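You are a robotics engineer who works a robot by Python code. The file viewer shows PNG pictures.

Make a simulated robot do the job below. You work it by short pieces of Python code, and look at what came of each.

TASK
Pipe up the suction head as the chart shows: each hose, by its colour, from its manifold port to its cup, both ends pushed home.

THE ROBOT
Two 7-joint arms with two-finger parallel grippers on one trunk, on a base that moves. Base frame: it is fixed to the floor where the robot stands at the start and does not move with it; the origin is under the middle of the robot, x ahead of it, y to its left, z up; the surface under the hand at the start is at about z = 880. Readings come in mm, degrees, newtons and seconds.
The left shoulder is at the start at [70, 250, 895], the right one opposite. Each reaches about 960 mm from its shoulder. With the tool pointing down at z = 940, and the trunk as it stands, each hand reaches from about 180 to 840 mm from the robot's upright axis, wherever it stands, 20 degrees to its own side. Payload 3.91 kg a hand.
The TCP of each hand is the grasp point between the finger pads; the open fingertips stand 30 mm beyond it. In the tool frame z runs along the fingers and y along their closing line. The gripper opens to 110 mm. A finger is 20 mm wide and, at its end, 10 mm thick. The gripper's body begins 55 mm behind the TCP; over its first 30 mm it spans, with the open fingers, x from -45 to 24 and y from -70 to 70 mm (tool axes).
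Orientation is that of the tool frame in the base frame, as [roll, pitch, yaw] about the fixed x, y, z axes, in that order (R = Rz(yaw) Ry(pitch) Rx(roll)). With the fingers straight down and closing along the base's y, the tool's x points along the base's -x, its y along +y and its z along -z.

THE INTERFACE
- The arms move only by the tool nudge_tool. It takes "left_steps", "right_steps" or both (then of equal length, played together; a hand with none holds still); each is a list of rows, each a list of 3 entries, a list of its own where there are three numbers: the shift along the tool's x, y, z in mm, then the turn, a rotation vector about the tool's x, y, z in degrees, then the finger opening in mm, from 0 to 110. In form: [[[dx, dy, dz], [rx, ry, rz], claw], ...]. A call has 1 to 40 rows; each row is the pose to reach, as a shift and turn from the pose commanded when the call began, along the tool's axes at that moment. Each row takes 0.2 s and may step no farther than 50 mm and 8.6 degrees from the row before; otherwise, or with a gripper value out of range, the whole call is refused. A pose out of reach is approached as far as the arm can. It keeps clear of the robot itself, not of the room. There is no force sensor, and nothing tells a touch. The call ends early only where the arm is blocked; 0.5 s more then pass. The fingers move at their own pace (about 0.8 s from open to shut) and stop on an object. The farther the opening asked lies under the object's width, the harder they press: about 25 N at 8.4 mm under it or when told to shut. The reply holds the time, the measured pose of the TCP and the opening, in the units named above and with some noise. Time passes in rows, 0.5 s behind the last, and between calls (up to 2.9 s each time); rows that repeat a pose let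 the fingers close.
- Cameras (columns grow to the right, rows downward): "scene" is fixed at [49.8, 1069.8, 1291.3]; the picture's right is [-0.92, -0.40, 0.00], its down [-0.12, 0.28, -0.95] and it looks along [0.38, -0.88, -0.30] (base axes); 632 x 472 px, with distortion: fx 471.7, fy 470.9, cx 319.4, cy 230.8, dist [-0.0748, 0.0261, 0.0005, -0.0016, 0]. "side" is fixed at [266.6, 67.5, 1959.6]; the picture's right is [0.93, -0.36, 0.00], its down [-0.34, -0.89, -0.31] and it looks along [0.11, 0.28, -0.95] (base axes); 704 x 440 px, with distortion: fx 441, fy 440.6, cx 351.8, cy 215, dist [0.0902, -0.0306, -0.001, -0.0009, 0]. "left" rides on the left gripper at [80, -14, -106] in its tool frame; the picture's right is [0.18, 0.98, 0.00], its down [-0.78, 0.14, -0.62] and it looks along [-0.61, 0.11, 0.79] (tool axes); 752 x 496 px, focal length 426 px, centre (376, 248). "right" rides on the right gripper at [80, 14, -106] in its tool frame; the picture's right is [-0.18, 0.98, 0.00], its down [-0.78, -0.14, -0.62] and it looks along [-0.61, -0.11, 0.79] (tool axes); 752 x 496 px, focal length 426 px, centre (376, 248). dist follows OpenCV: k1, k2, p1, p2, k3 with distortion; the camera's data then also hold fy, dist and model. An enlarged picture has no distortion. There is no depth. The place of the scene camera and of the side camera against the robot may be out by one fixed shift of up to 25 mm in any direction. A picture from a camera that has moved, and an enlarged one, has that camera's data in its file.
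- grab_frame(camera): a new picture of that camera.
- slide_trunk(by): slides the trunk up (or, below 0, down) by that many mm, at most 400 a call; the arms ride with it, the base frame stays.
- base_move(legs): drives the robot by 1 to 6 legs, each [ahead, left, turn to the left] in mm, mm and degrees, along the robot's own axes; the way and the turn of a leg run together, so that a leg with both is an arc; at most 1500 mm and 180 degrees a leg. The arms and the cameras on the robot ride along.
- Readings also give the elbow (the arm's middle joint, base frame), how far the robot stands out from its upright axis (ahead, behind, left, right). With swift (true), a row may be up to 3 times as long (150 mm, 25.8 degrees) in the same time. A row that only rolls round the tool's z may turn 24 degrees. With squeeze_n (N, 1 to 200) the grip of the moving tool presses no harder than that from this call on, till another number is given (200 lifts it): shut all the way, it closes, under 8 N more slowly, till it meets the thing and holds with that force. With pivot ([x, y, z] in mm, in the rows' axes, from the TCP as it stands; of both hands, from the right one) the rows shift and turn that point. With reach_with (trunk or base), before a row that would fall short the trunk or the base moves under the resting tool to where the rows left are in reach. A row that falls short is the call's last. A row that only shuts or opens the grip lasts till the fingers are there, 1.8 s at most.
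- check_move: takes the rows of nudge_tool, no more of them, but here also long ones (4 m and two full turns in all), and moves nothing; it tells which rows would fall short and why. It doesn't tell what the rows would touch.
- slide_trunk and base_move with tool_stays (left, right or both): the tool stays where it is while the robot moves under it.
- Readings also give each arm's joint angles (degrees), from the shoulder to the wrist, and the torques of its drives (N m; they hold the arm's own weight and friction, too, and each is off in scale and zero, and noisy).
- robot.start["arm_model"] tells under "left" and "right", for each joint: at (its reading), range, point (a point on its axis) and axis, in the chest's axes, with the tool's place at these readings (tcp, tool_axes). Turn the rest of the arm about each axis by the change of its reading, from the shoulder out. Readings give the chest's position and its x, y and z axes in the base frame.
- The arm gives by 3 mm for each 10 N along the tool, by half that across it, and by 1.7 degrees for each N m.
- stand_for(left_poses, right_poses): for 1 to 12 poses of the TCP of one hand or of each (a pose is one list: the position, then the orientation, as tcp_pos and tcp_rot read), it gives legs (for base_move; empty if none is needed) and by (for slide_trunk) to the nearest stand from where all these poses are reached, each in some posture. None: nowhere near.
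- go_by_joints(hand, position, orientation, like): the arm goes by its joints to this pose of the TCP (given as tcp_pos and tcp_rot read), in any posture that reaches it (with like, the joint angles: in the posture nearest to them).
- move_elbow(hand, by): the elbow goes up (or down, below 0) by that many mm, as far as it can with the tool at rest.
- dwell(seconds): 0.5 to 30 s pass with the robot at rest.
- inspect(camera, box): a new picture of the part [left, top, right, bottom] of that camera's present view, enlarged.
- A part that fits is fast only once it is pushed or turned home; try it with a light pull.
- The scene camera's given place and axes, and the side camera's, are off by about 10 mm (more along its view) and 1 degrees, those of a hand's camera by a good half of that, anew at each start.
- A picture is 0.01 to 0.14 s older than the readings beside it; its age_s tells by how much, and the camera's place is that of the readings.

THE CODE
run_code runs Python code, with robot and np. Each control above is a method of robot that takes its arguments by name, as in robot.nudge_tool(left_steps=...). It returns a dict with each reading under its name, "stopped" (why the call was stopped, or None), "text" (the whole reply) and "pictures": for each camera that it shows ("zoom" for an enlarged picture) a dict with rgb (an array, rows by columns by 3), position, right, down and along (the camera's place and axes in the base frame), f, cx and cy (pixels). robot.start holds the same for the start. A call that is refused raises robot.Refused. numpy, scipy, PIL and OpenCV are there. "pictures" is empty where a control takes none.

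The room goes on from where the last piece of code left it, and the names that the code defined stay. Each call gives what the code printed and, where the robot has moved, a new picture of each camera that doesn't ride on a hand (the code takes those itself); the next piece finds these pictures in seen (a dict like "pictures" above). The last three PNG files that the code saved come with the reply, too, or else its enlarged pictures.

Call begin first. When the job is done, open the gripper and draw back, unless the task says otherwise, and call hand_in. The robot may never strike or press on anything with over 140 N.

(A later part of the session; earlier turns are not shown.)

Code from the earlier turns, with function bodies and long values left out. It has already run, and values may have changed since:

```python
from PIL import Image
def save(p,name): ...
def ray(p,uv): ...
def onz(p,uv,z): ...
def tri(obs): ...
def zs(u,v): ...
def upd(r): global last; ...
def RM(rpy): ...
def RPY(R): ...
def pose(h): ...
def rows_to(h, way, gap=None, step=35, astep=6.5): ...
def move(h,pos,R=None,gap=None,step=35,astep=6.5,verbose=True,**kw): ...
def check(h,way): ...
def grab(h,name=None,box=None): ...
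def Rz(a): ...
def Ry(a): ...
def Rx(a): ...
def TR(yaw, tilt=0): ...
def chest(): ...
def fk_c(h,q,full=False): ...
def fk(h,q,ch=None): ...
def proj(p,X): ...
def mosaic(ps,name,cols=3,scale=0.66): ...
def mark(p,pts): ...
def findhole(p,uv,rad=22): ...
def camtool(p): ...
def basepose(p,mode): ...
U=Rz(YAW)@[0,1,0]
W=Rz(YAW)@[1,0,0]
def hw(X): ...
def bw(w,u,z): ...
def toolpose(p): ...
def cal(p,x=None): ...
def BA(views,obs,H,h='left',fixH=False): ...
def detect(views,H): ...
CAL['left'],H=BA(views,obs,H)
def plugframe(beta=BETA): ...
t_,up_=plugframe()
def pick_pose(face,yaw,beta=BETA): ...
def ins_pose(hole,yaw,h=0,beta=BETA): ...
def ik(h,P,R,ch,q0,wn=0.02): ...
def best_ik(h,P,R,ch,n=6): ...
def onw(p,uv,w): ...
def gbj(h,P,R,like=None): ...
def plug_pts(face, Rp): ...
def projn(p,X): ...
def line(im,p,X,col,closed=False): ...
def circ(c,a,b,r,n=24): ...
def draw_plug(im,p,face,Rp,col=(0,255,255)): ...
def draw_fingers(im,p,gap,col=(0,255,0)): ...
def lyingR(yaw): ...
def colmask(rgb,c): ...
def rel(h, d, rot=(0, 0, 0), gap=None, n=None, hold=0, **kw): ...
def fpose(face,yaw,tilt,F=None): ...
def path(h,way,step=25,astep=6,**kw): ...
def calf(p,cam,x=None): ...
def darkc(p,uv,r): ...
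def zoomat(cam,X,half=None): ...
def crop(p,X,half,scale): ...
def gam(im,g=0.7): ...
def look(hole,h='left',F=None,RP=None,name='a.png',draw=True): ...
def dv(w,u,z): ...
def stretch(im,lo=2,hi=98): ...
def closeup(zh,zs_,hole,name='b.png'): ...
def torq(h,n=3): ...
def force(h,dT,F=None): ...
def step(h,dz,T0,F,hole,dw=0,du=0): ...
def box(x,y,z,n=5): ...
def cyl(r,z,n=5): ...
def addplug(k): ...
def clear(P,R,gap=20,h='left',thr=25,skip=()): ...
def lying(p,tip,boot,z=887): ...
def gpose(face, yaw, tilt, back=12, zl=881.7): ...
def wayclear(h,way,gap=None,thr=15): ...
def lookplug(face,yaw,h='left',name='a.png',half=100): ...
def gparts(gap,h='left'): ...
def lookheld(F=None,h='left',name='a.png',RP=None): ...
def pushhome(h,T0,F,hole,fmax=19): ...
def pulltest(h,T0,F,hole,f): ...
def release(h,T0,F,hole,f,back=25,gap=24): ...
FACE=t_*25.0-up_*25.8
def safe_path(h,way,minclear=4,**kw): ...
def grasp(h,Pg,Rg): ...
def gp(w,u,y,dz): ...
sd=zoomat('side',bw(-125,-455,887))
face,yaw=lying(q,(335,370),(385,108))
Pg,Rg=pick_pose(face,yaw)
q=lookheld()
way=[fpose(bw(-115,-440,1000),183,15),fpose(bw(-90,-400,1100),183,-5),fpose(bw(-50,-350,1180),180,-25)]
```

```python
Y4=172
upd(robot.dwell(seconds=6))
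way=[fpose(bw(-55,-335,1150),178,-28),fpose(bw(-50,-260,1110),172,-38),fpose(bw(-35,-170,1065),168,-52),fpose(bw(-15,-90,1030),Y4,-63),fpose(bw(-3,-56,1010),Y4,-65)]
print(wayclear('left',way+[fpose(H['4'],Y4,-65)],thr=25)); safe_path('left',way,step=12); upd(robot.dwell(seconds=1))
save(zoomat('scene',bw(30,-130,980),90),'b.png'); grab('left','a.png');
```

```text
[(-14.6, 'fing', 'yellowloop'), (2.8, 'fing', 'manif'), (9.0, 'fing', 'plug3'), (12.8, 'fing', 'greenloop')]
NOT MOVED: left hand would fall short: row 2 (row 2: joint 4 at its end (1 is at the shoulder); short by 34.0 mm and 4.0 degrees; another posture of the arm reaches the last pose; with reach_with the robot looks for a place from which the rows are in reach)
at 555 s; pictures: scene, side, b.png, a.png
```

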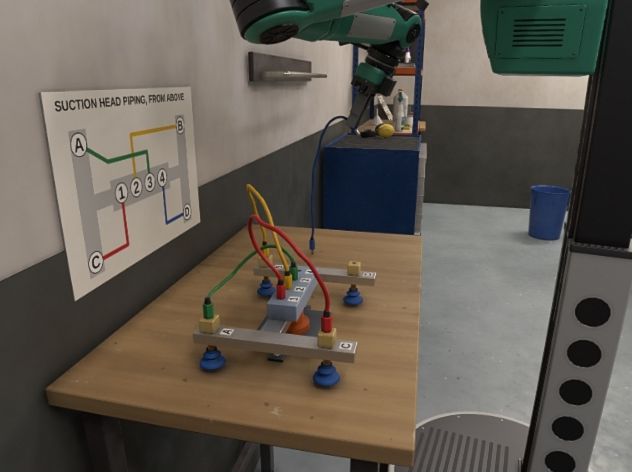

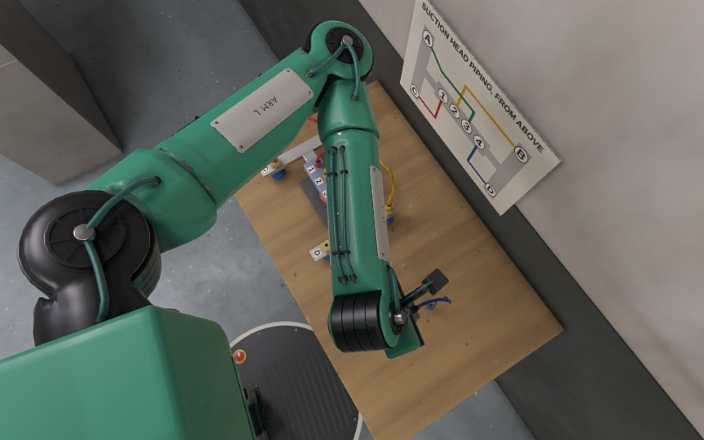

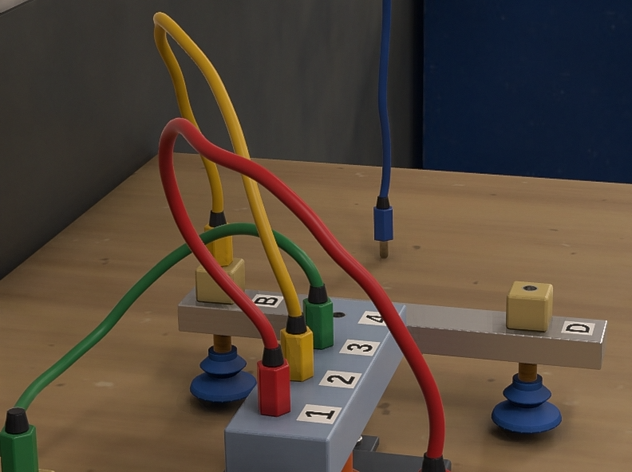

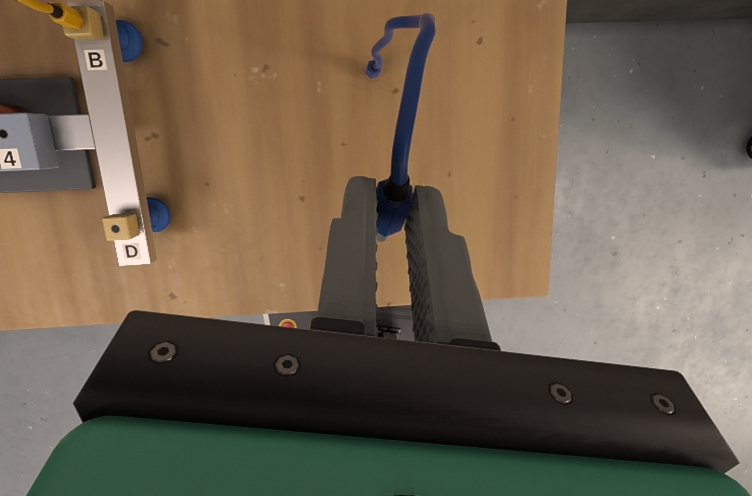

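```python
way=[fpose(bw(-35,-335,1140),178,-26),fpose(bw(-20,-260,1085),174,-34),fpose(bw(-15,-180,1045),170,-48),fpose(bw(-10,-95,1020),Y4,-63),fpose(bw(-3,-57,1008),Y4,-65)]
print(wayclear('left',way,thr=25)); safe_path('left',way,step=12); upd(robot.dwell(seconds=1))
save(zoomat('scene',bw(30,-130,980),90),'b.png'); grab('left','a.png');
```

```text
[(-13.6, 'fing', 'yellowloop'), (16.6, 'fing', 'greenloop'), (22.4, 'fing', 'plug3'), (23.1, 'rail', 'yellowloop')]
left at [ -26.86  -49.19 1033.2 ] err [-0.62  0.61 -0.2 ] [-0.08  0.01 -0.38] gap 13.4 q [  41.   76. -118.  117.  -65.  -59.  -44.]
at 563 s; pictures: scene, side, b.png, a.png
```

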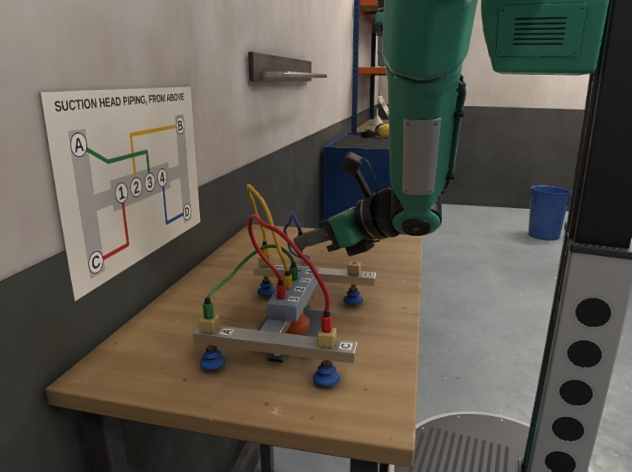

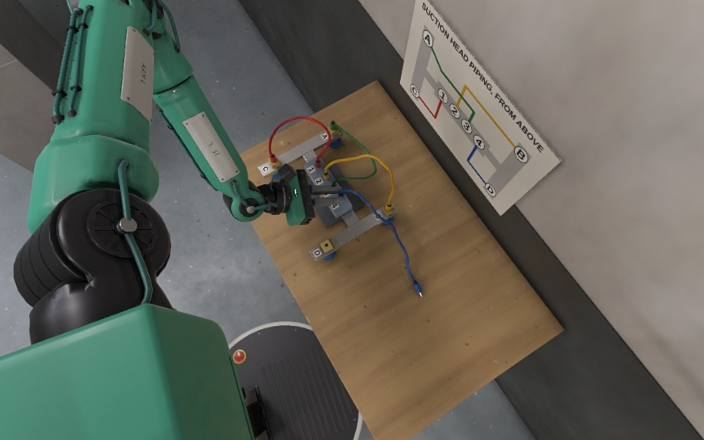

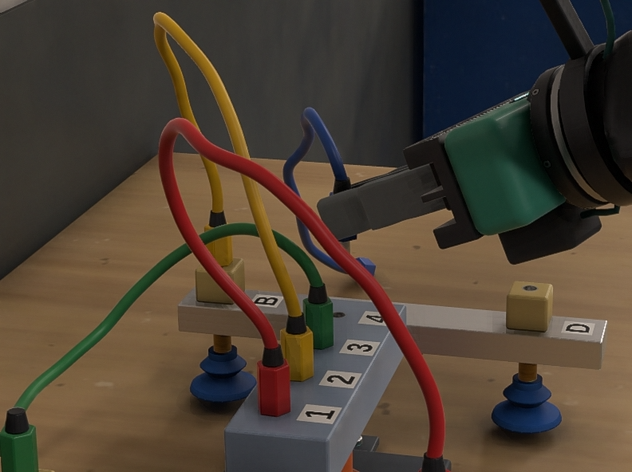

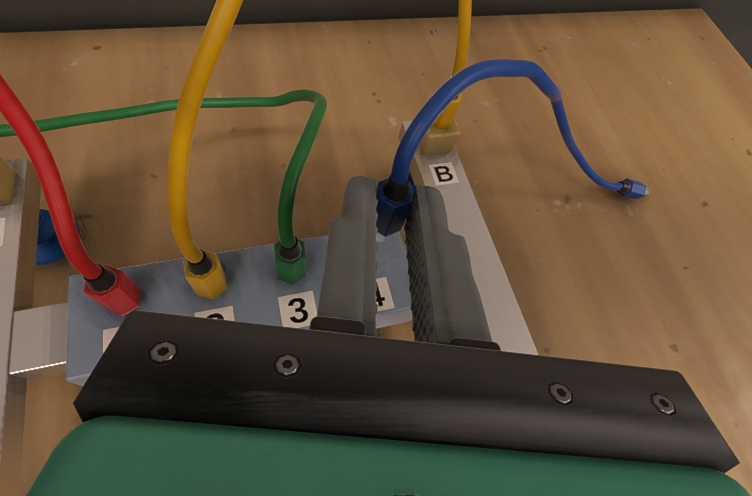

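```python
F1=FACE-t_*1.0
safe_path('left',[fpose(H['4']+[0,0,24],Y4,-65,F1)],step=6); upd(robot.dwell(seconds=0.5))
zh,zs_=look(H['4'],F=F1); closeup(zh,zs_,H['4']+[0,0,5]);
```

```text
left at [ -24.72  -46.66 1015.8 ] err [0.1  0.84 0.22] [0.35 0.05 0.23] gap 13.4 q [  43.   75. -121.  114.  -66.  -60.  -41.]
model tip - hole (w,u,z): [-0.61 -0.06  8.42] axis [ 0.   -0.01 -1.  ]
at 565 s; pictures: scene, side, a.png, b.png
```

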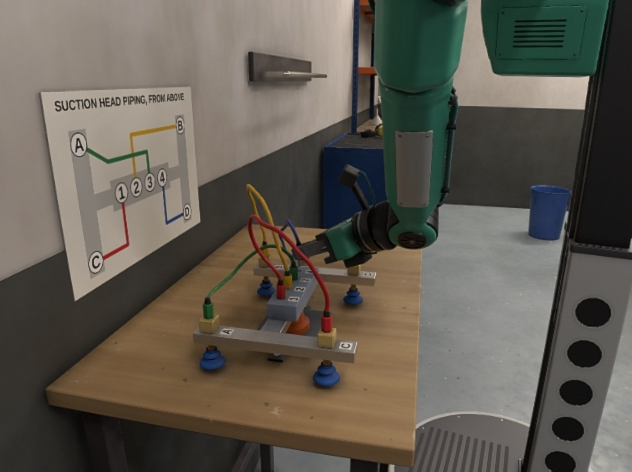

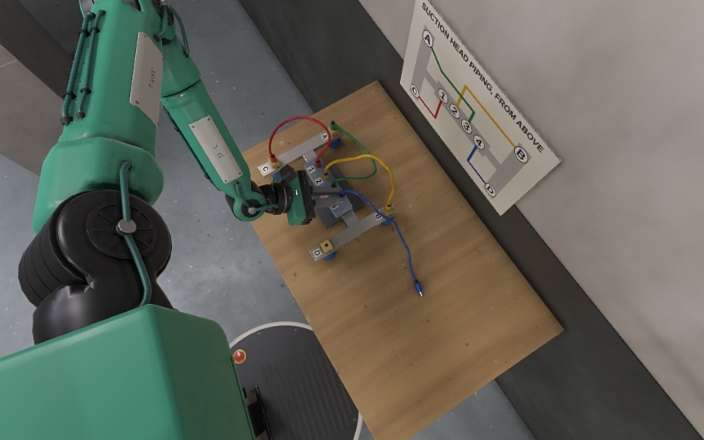

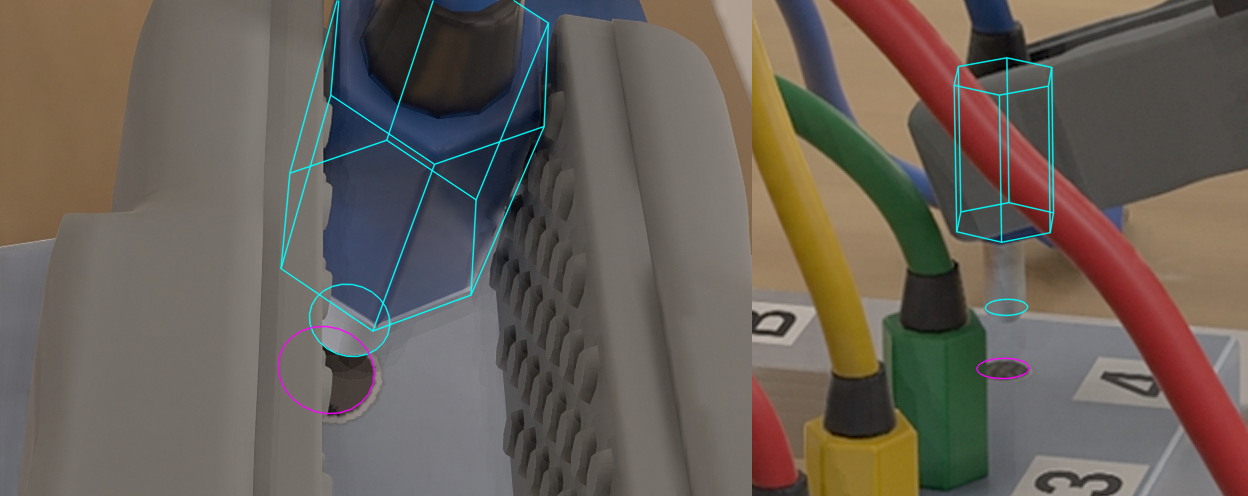

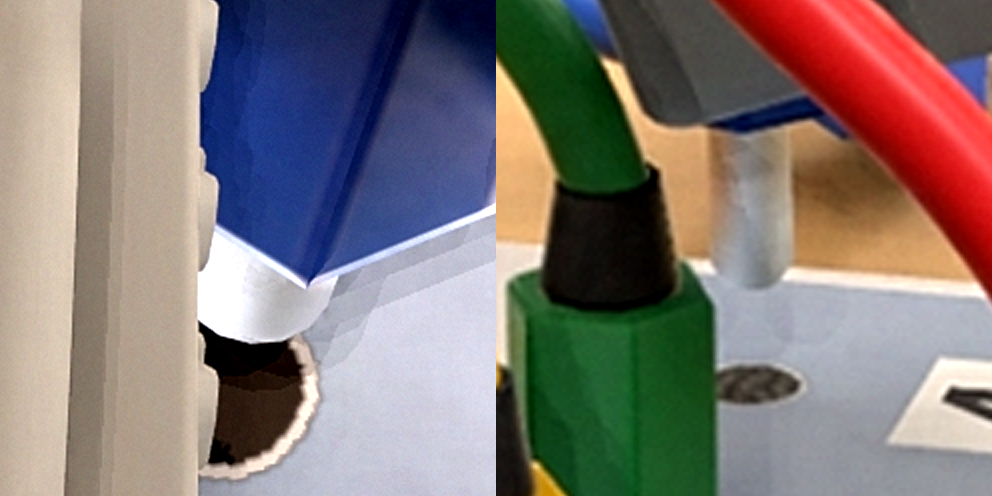

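```python
rel('left',dv(0.35,-0.2,-5.5),n=4,hold=2)
zh,zs_=look(H['4'],F=F1); closeup(zh,zs_,H['4']);
```

```text
rel: at [ -23.11  -45.25 1009.4 ] moved(w,u,z) [ 1.37  1.26 -6.  ] gap 13.4
model tip - hole (w,u,z): [0.48 0.31 3.44] axis [ 0.   -0.01 -1.  ]
at 566 s; pictures: scene, side, a.png, b.png
```

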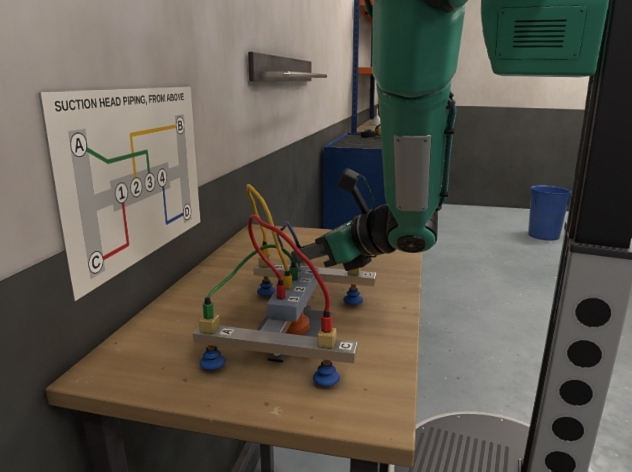

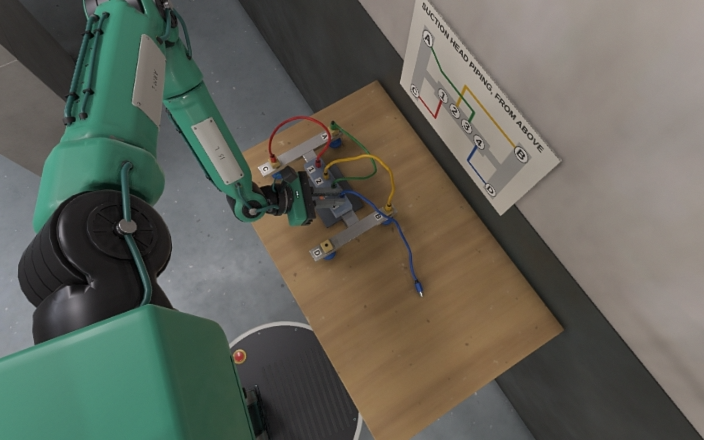

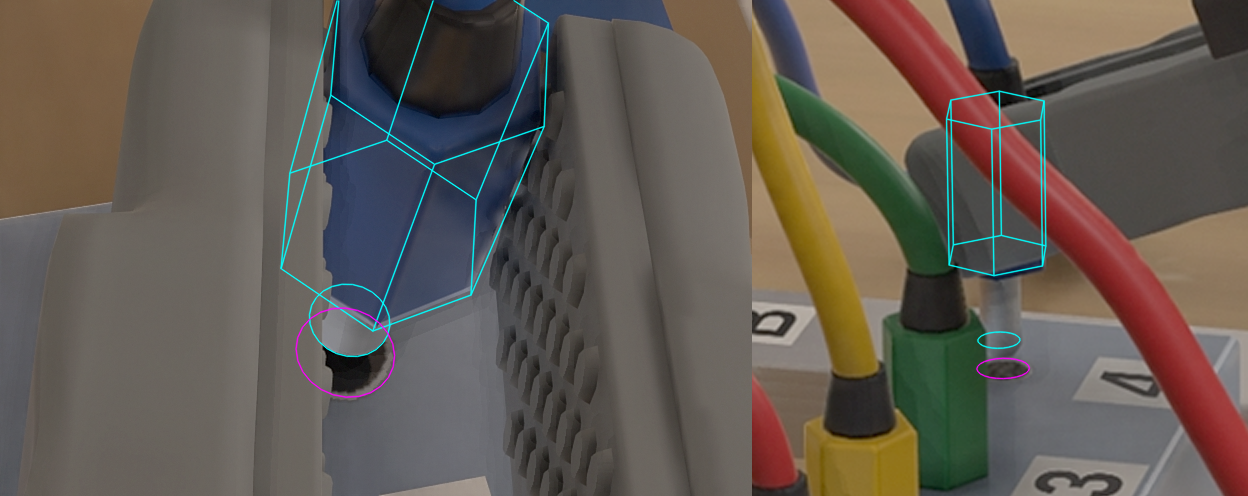

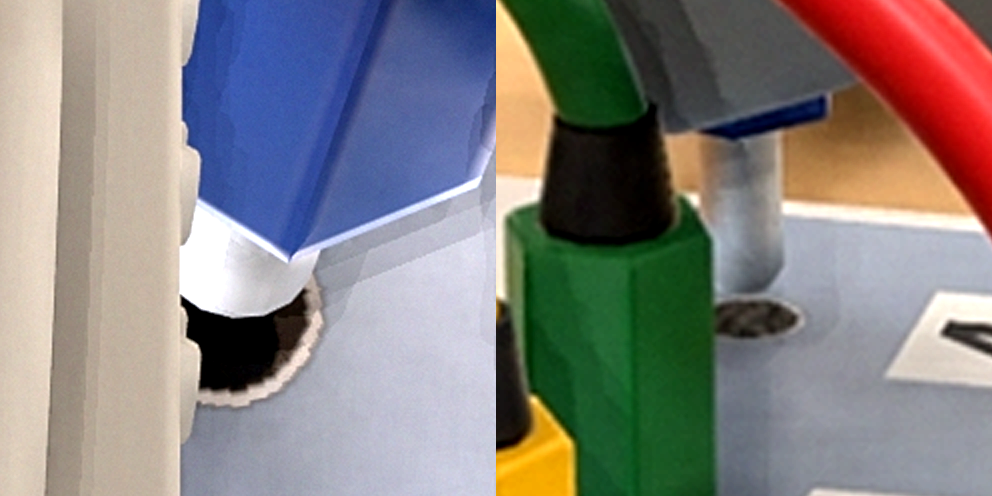

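```python
rel('left',dv(-0.25,0,-2),n=3,hold=2); T0=torq('left',2)
step('left',-3,T0,F1,H['4']); step('left',-2.5,T0,F1,H['4'])
zh,zs_=look(H['4'],F=F1); closeup(zh,zs_,H['4']);
```

```text
rel: at [ -24.23  -46.76 1007.5 ] moved(w,u,z) [-1.12 -1.51 -1.9 ] gap 13.4
dz -3: F [-1.06  0.02  0.92] face-hole [ 1.54 -0.05 14.42] axis [-0.   -0.01 -1.  ] gap 13.4
dz -2.5: F [-2.19 -0.76 -2.43] face-hole [ 1.56  0.77 11.4 ] axis [ 0.01 -0.01 -1.  ] gap 13.4
model tip - hole (w,u,z): [ 0.95  1.04 -2.87] axis [ 0.01 -0.01 -1.  ]
at 572 s; pictures: scene, side, a.png, b.png
```

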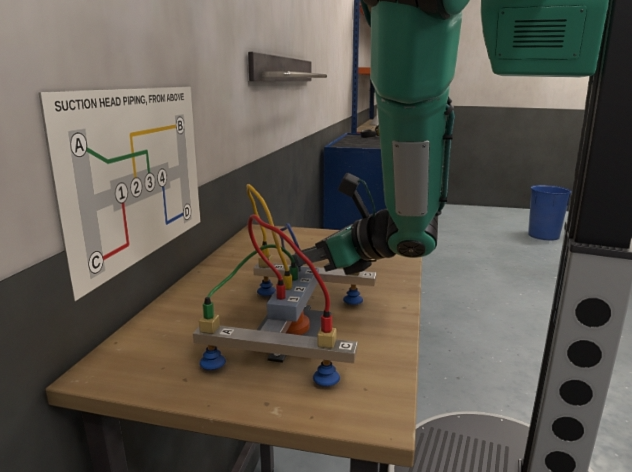

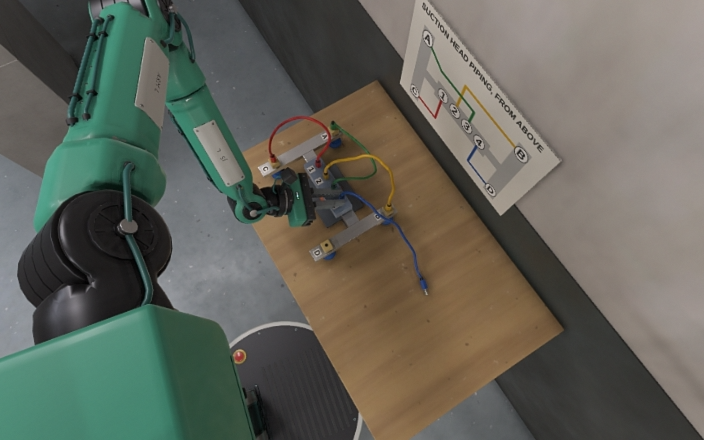

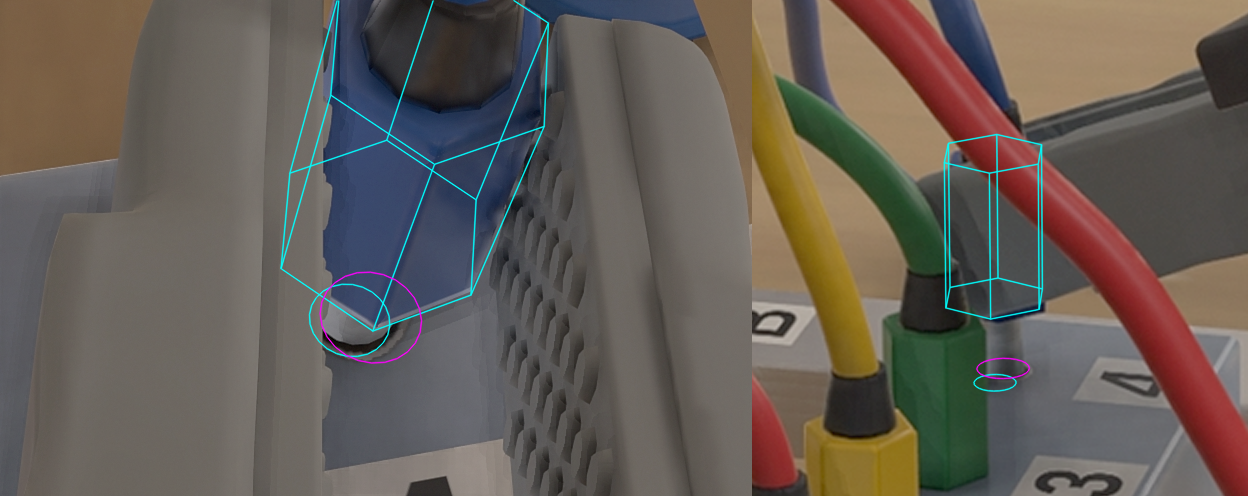

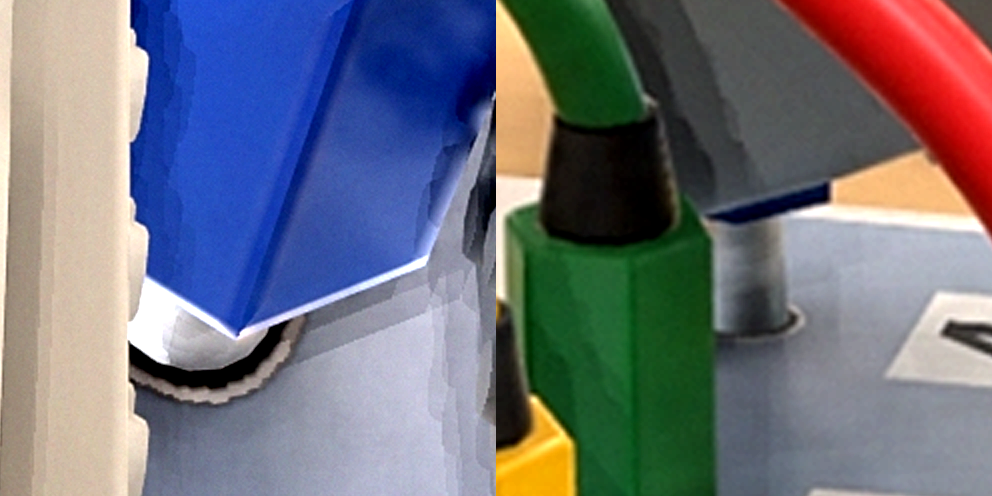

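```python
f,d=pushhome('left',T0,F1,H['4'])
zh,zs_=look(H['4'],F=F1,draw=False,name='a.png')
if d[2]<2.8:
    f,d=pulltest('left',T0,F1,H['4'],f); zh,zs_=look(H['4'],F=F1,draw=False,name='b.png')
```

```text
dz -2.5: F [-0.27 -2.05 -2.71] face-hole [ 1.47 -0.07  7.56] axis [ 0.01 -0.01 -1.  ] gap 13.4
dz -2.5: F [-0.34 -2.18 -5.27] face-hole [ 0.61 -0.19  7.56] axis [ 0.01 -0.01 -1.  ] gap 13.4
dz -2.5: F [-0.18 -0.77 -8.18] face-hole [-0.11 -0.52  5.94] axis [ 0.01 -0.01 -1.  ] gap 13.4
dz -2.5: F [ -0.18  -2.59 -12.34] face-hole [ 0.96 -0.29  4.73] axis [ 0.02 -0.01 -1.  ] gap 13.4
dz -2.5: F [ -0.46  -1.59 -11.59] face-hole [ 1.5  -0.03  1.33] axis [ 0.01 -0.01 -1.  ] gap 13.4
dz -2.5: F [  0.24  -3.85 -16.39] face-hole [ 1.23 -0.07  1.07] axis [ 0.02 -0.01 -1.  ] gap 13.4
dz -2.5: F [  1.41  -4.08 -18.11] face-hole [ 0.02  0.28 -0.38] axis [ 0.02 -0.01 -1.  ] gap 13.4
dz -2.5: F [  0.98  -3.96 -21.15] face-hole [-1.23  0.75 -1.69] axis [ 0.03 -0.01 -1.  ] gap 13.4
model tip - hole (w,u,z): [ -0.56   0.31 -16.48] axis [ 0.03 -0.01 -1.  ]
dz 8.0: F [ 0.08 -0.02  1.32] face-hole [ 0.68  0.58 -2.93] axis [ 0.   -0.01 -1.  ] gap 13.4
dz 2: F [0.84 1.2  9.09] face-hole [ 0.66  0.62 -2.95] axis [-0.01 -0.01 -1.  ] gap 13.4
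model tip - hole (w,u,z): [ -0.03   1.01 -16.9 ] axis [-0.01 -0.01 -1.  ]
at 591 s; pictures: scene, side, a.png, b.png
```

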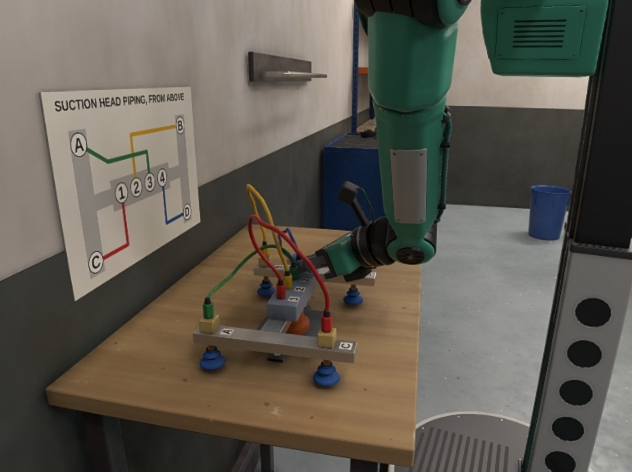

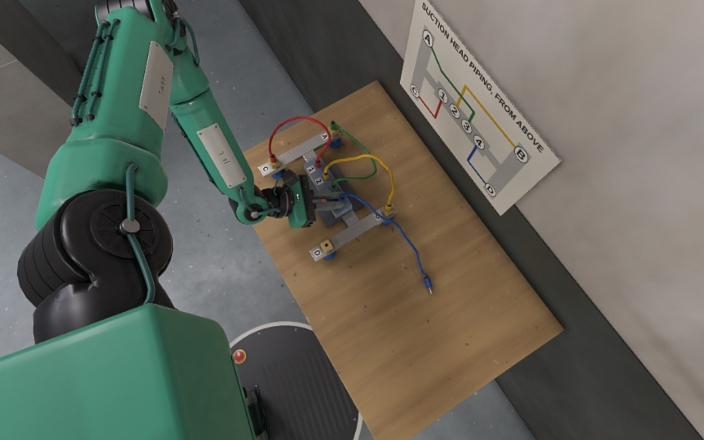

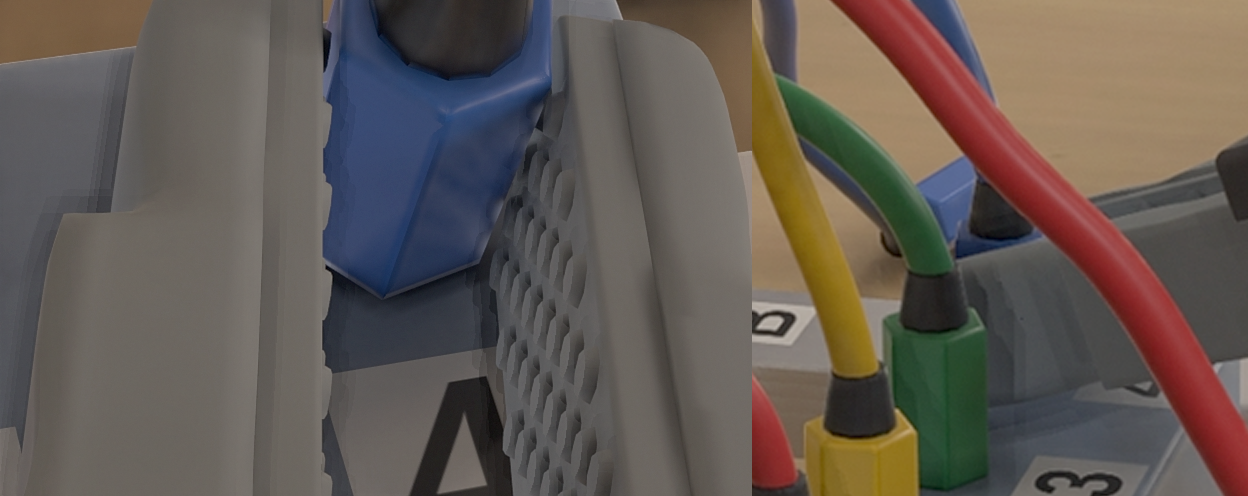

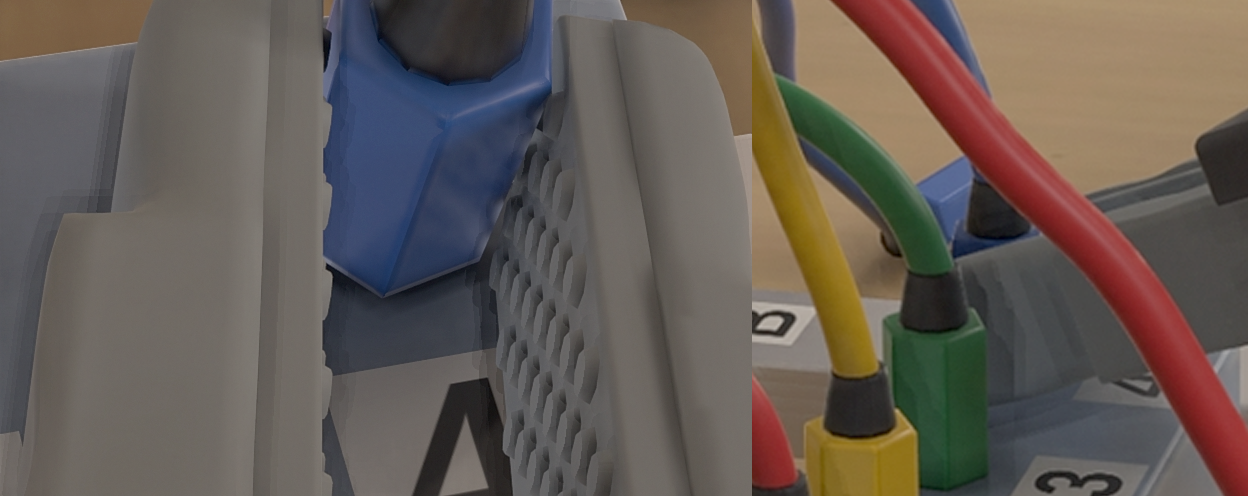

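```python
step('left',round(-f[2]/2.65,1),T0,F1,H['4'])
rel('left',[0,0,0],gap=20,hold=2); rel('left',[0,0,4],n=2)
P_,R_=pose('left'); rel('left',-R_[:,2]*25+[0,0,3]); rel('left',-R_[:,2]*20+[0,0,30]); addplug('4')
q=zoomat('scene',H['3']+[0,0,15]); q=crop(q,H['3']+[0,0,15],124,3); im=gam(q['rgb'])
for k in '1234': line(im,q,circ(H[k]+[0,0,22],W,U,7),(0,255,255),True); line(im,q,circ(H[k],W,U,7),(255,0,255),True)
Image.fromarray(im).save('a.png')
save(zoomat('left',H['4']+[0,0,10],130),'c.png')
sd=zoomat('side',bw(80,-310,887)); save(sd,'b.png')
```

```text
dz -3.4: F [ 1.57 -1.31  0.49] face-hole [ 0.81  0.5  -2.89] axis [ 0.   -0.01 -1.  ] gap 13.4
rel: at [-24.21 -46.15 990.4 ] moved(w,u,z) [-0.51 -1.02  1.4 ] gap 20.5
rel: at [-24.25 -45.84 992.7 ] moved(w,u,z) [-0.04  0.31  2.3 ] gap 20.5
rel: at [ -44.34  -37.64 1005.1 ] moved(w,u,z) [-20.08   8.19  12.4 ] gap 20.5
rel: at [ -63.63  -33.68 1044.5 ] moved(w,u,z) [-19.3    3.96  39.4 ] gap 20.5
at 597 s; pictures: scene, side, a.png, c.png, b.png
```

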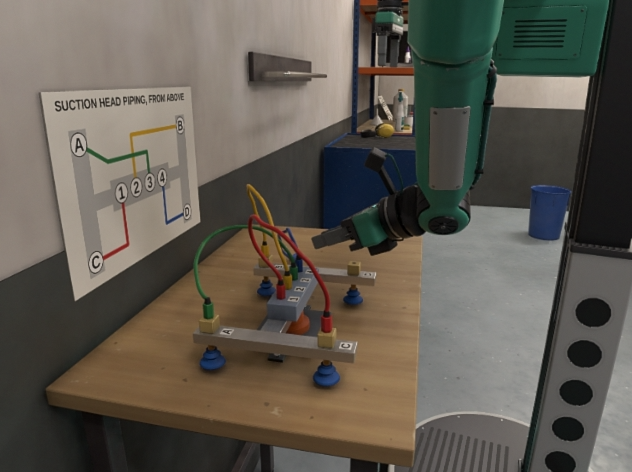

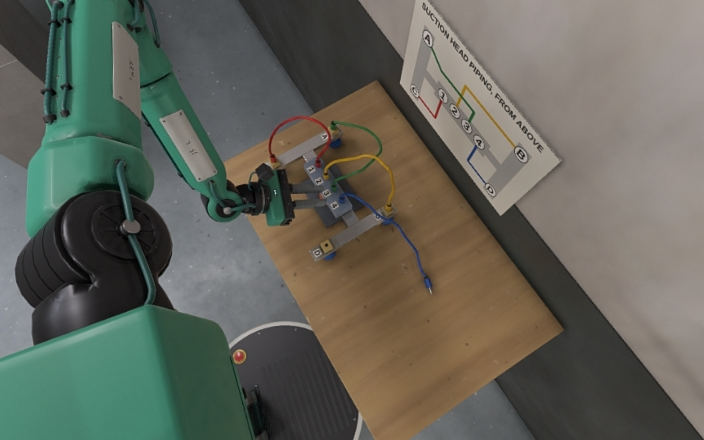

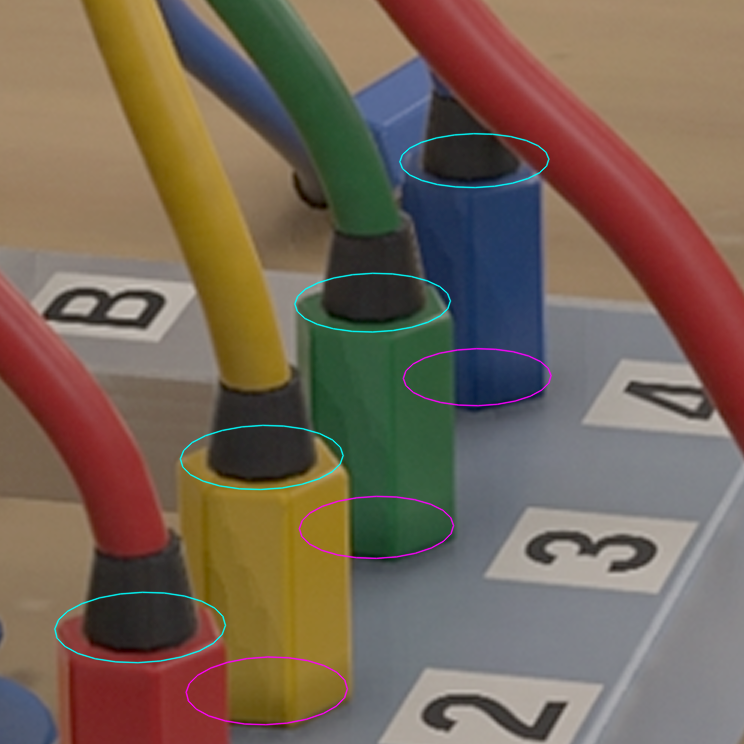

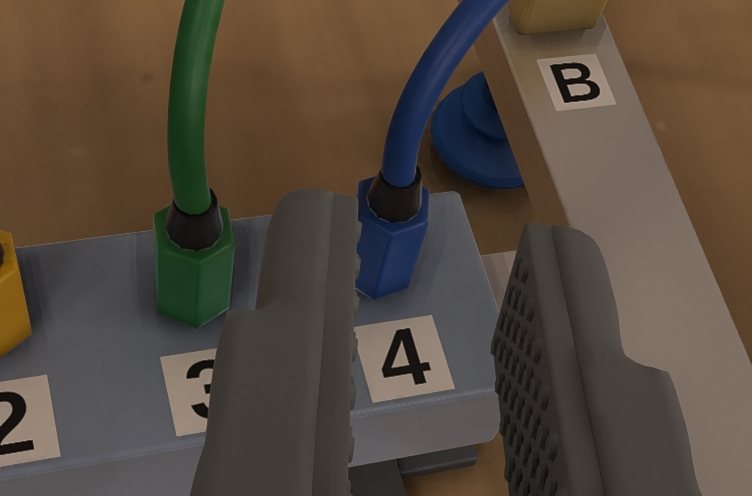

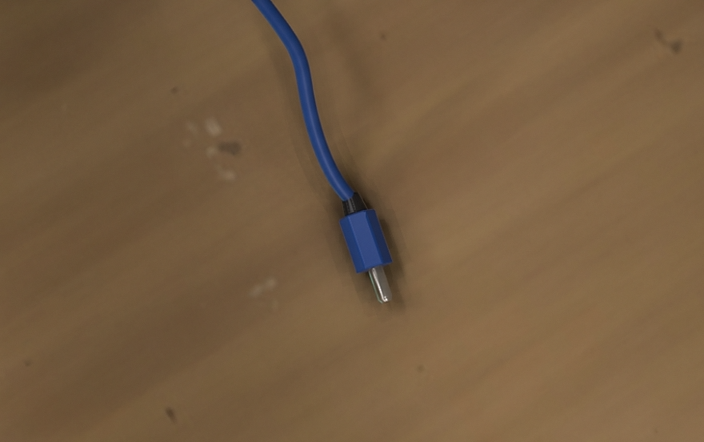

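```python
face,yaw=lying(sd,(385,303),(351,196))
FACE=t_*25.5-up_*25.8
Pg,Rg=pick_pose(face,yaw); print(clear(Pg,Rg,26))
way=[(bw(-80,-100,1065),TR(190,-52)),(bw(-50,-230,1070),TR(225,-25)),(bw(50,-310,1030),TR(yaw,-5)),(Pg+[0,0,65],TR(yaw,0))]
print(wayclear('left',way,thr=25)); safe_path('left',way); rel('left',[0,0,0],gap=27,hold=2); upd(robot.dwell(seconds=0.5))
q=lookplug(face,yaw,half=110)
```

```text
face [  76.89 -330.83  887.  ] yaw 264.0 len 43.82400033019151
[(np.float64(1.4), 'fing', 'table'), (np.float64(14.0), 'cam', 'plugB'), (np.float64(17.7), 'cam', 'blkB'), (np.float64(20.2), 'cam', 'yellowloop')]
[(22.7, 'fing', 'yellowloop')]
left at [  86.48 -305.67  976.5 ] err [-1.81 -1.19  1.3 ] [-0.3   0.03  0.29] gap 20.5 q [ 41.  34. -72.  93.  49. -80. -40.]
rel: at [  85.81 -307.48  976.5 ] moved(w,u,z) [-0.67 -1.8   0.  ] gap 27.5
at 604 s; pictures: scene, side, a.png
```

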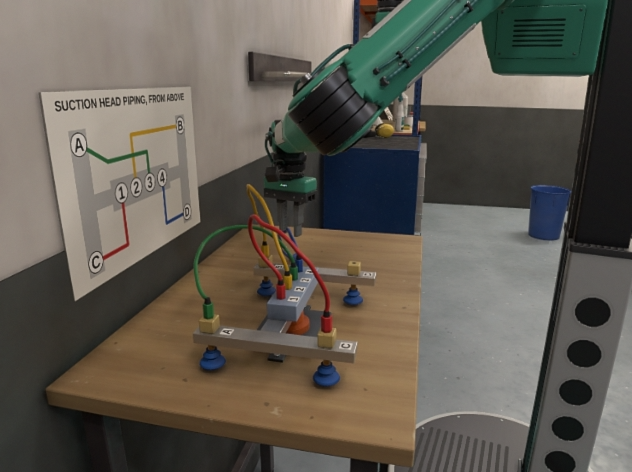

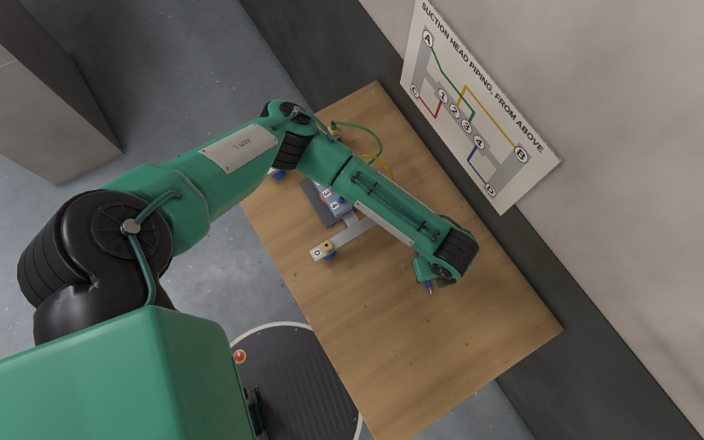

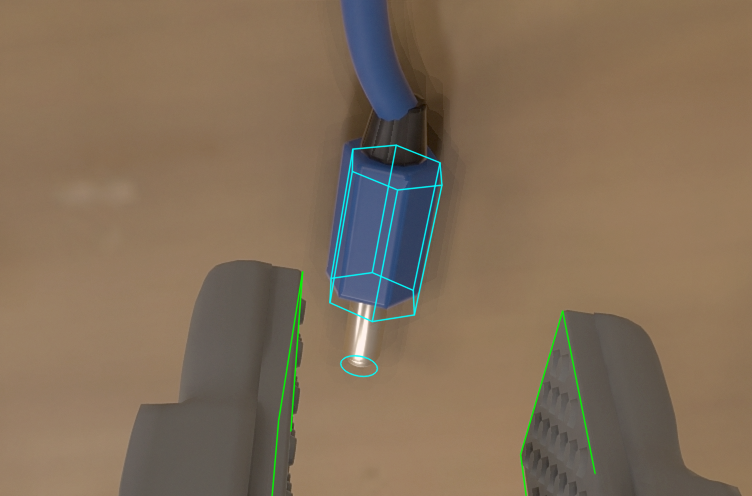

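```python
face,yaw=lying(q,(358,365),(400,103))
FACE=t_*24.8-up_*25.4
Pg,Rg=pick_pose(face,yaw); print(clear(Pg,Rg,26))
safe_path('left',[(Pg+[0,0,45],Rg),(Pg+[0,0,12],Rg)],step=12); upd(robot.dwell(seconds=0.5))
q=lookplug(face,yaw)
```

```text
face [  76.86 -329.38  887.  ] yaw 265.4 len 44.59842999916086
[(np.float64(1.0), 'fing', 'table'), (np.float64(11.5), 'cam', 'plugB'), (np.float64(16.4), 'cam', 'blkB'), (np.float64(19.4), 'cam', 'yellowloop'), (np.float64(24.4), 'cam', 'barB')]
left at [  82.11 -304.08  926.7 ] err [ 1.81 -1.11 -2.3 ] [-0.11 -0.17  0.17] gap 27.5 q [ 32.  37. -63.  84.  70. -59. -62.]
at 606 s; pictures: scene, side, a.png
```

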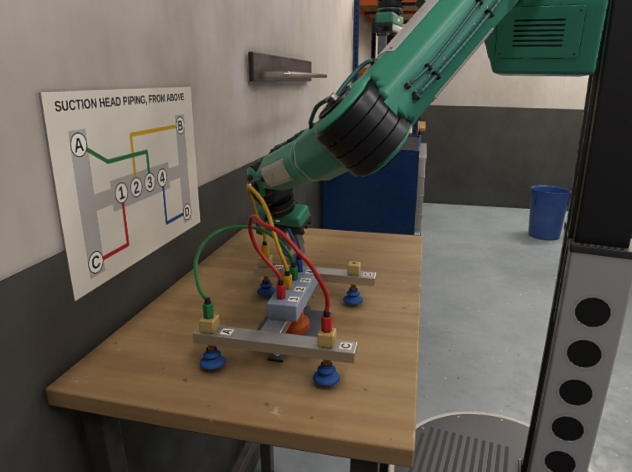

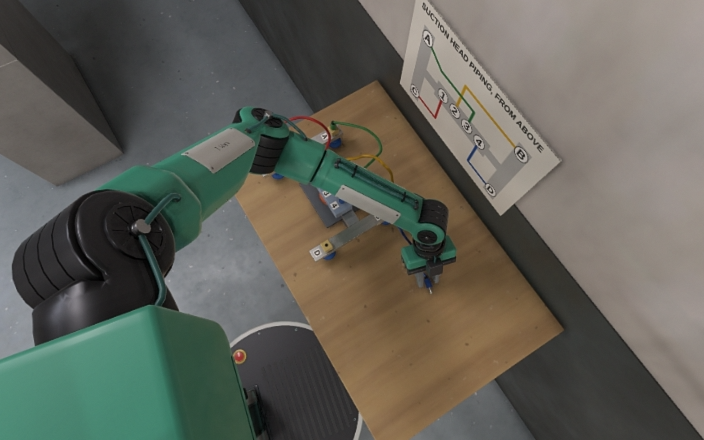

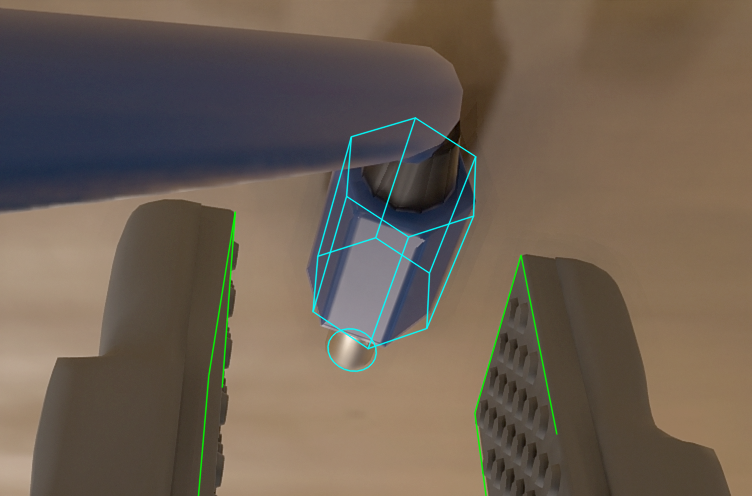

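```python
safe_path('left',[(Pg+[0,0,5],Rg)],step=4); safe_path('left',[(Pg,Rg)],step=3); upd(robot.dwell(seconds=0.5))
q=lookheld(name='b.png'); print(Rz(-yaw)@(q['tool'][0]-Pg)); grab('left','a.png');
```

```text
left at [  84.3  -304.83  916.9 ] err [-0.49 -0.81  0.5 ] [ 0.2  -0.02 -0.02] gap 27.5 q [ 31.  36. -63.  82.  70. -58. -63.]
left at [  83.09 -305.81  911.4 ] err [0.51 0.39 1.  ] [ 0.2  -0.02 -0.02] gap 27.5 q [ 32.  36. -64.  81.  70. -57. -63.]
[ 0.76 -0.84 -1.44]
at 609 s; pictures: scene, side, b.png, a.png
```

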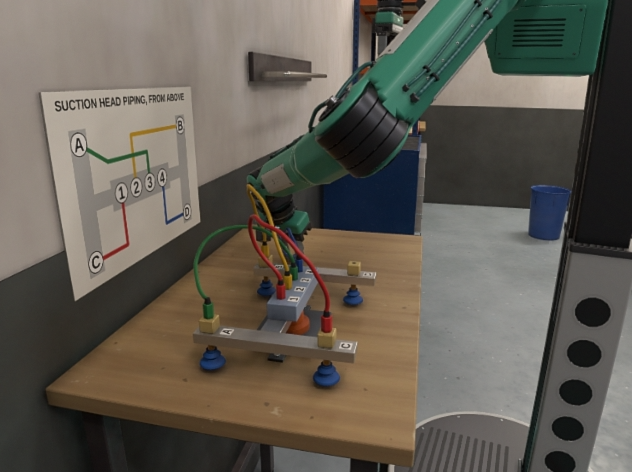

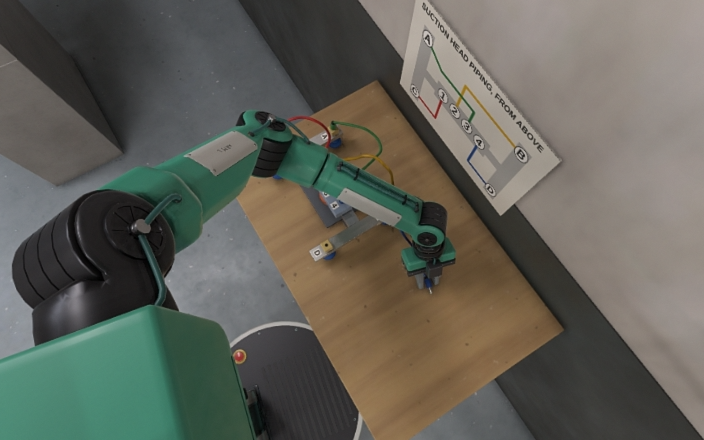

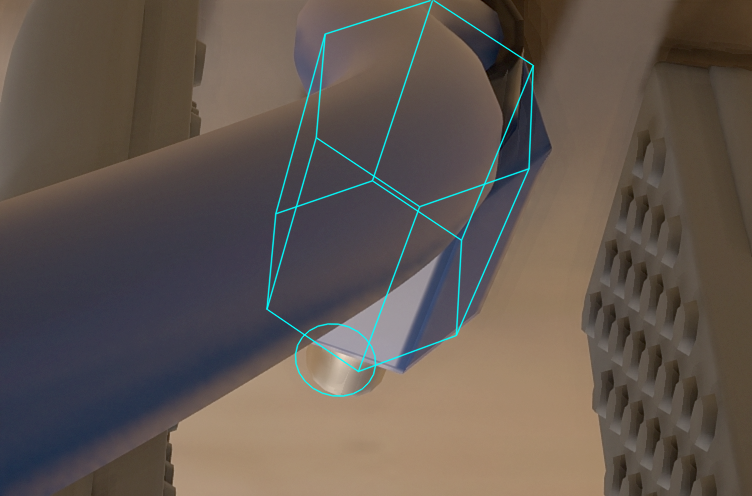

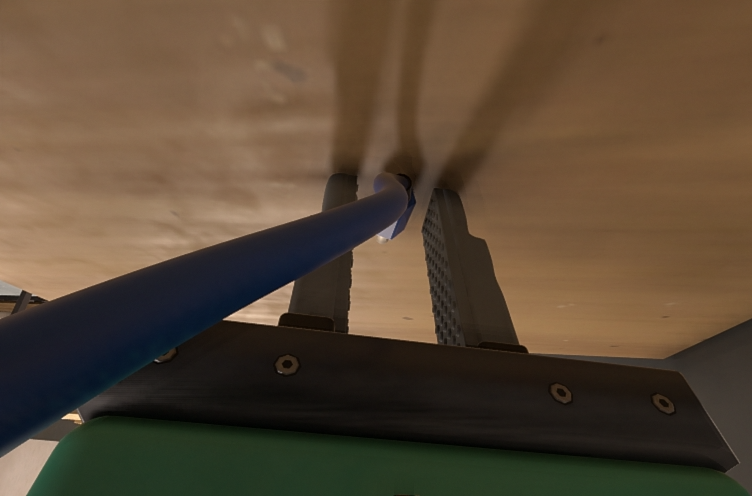

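```python
rel('left',[0,0,0.6],n=1); rel('left',[0,0,0],gap=0,hold=2); rel('left',dv(0,0,15))
way=[fpose(bw(72,-325,935),263,0),fpose(bw(50,-315,975),255,-20),fpose(bw(-20,-285,1005),235,-35),fpose(bw(-90,-215,1015),210,-54),fpose(bw(-88,-132,1008),191.3,-65)]
print(wayclear('left',way+[fpose(H['D'],191.3,-65)],thr=25)); safe_path('left',way,step=12,astep=5); upd(robot.dwell(seconds=0.5))
q=lookheld(name='c.png'); save(zoomat('scene',bw(-30,-100,1020),90),'b.png'); grab('left','a.png');
```

```text
rel: at [  83.11 -305.71  911.5 ] moved(w,u,z) [-0.1   0.02  0.  ] gap 27.5
rel: at [  83.01 -305.69  911.7 ] moved(w,u,z) [-0.1   0.02  0.2 ] gap 13.6
rel: at [  82.19 -306.24  925.7 ] moved(w,u,z) [-0.82 -0.55 14.  ] gap 14.0
[(2.4, 'fing', 'blkD'), (21.2, 'fing', 'table'), (22.9, 'cam', 'yellowloop'), (23.9, 'fing', 'barB')]
left at [-112.76 -133.59 1033.2 ] err [-0.94  1.44 -0.4 ] [-0.13 -0.23  0.04] gap 14.0 q [-28.  53. -47. 126. -63. -67. -76.]
at 621 s; pictures: scene, side, c.png, b.png, a.png
```

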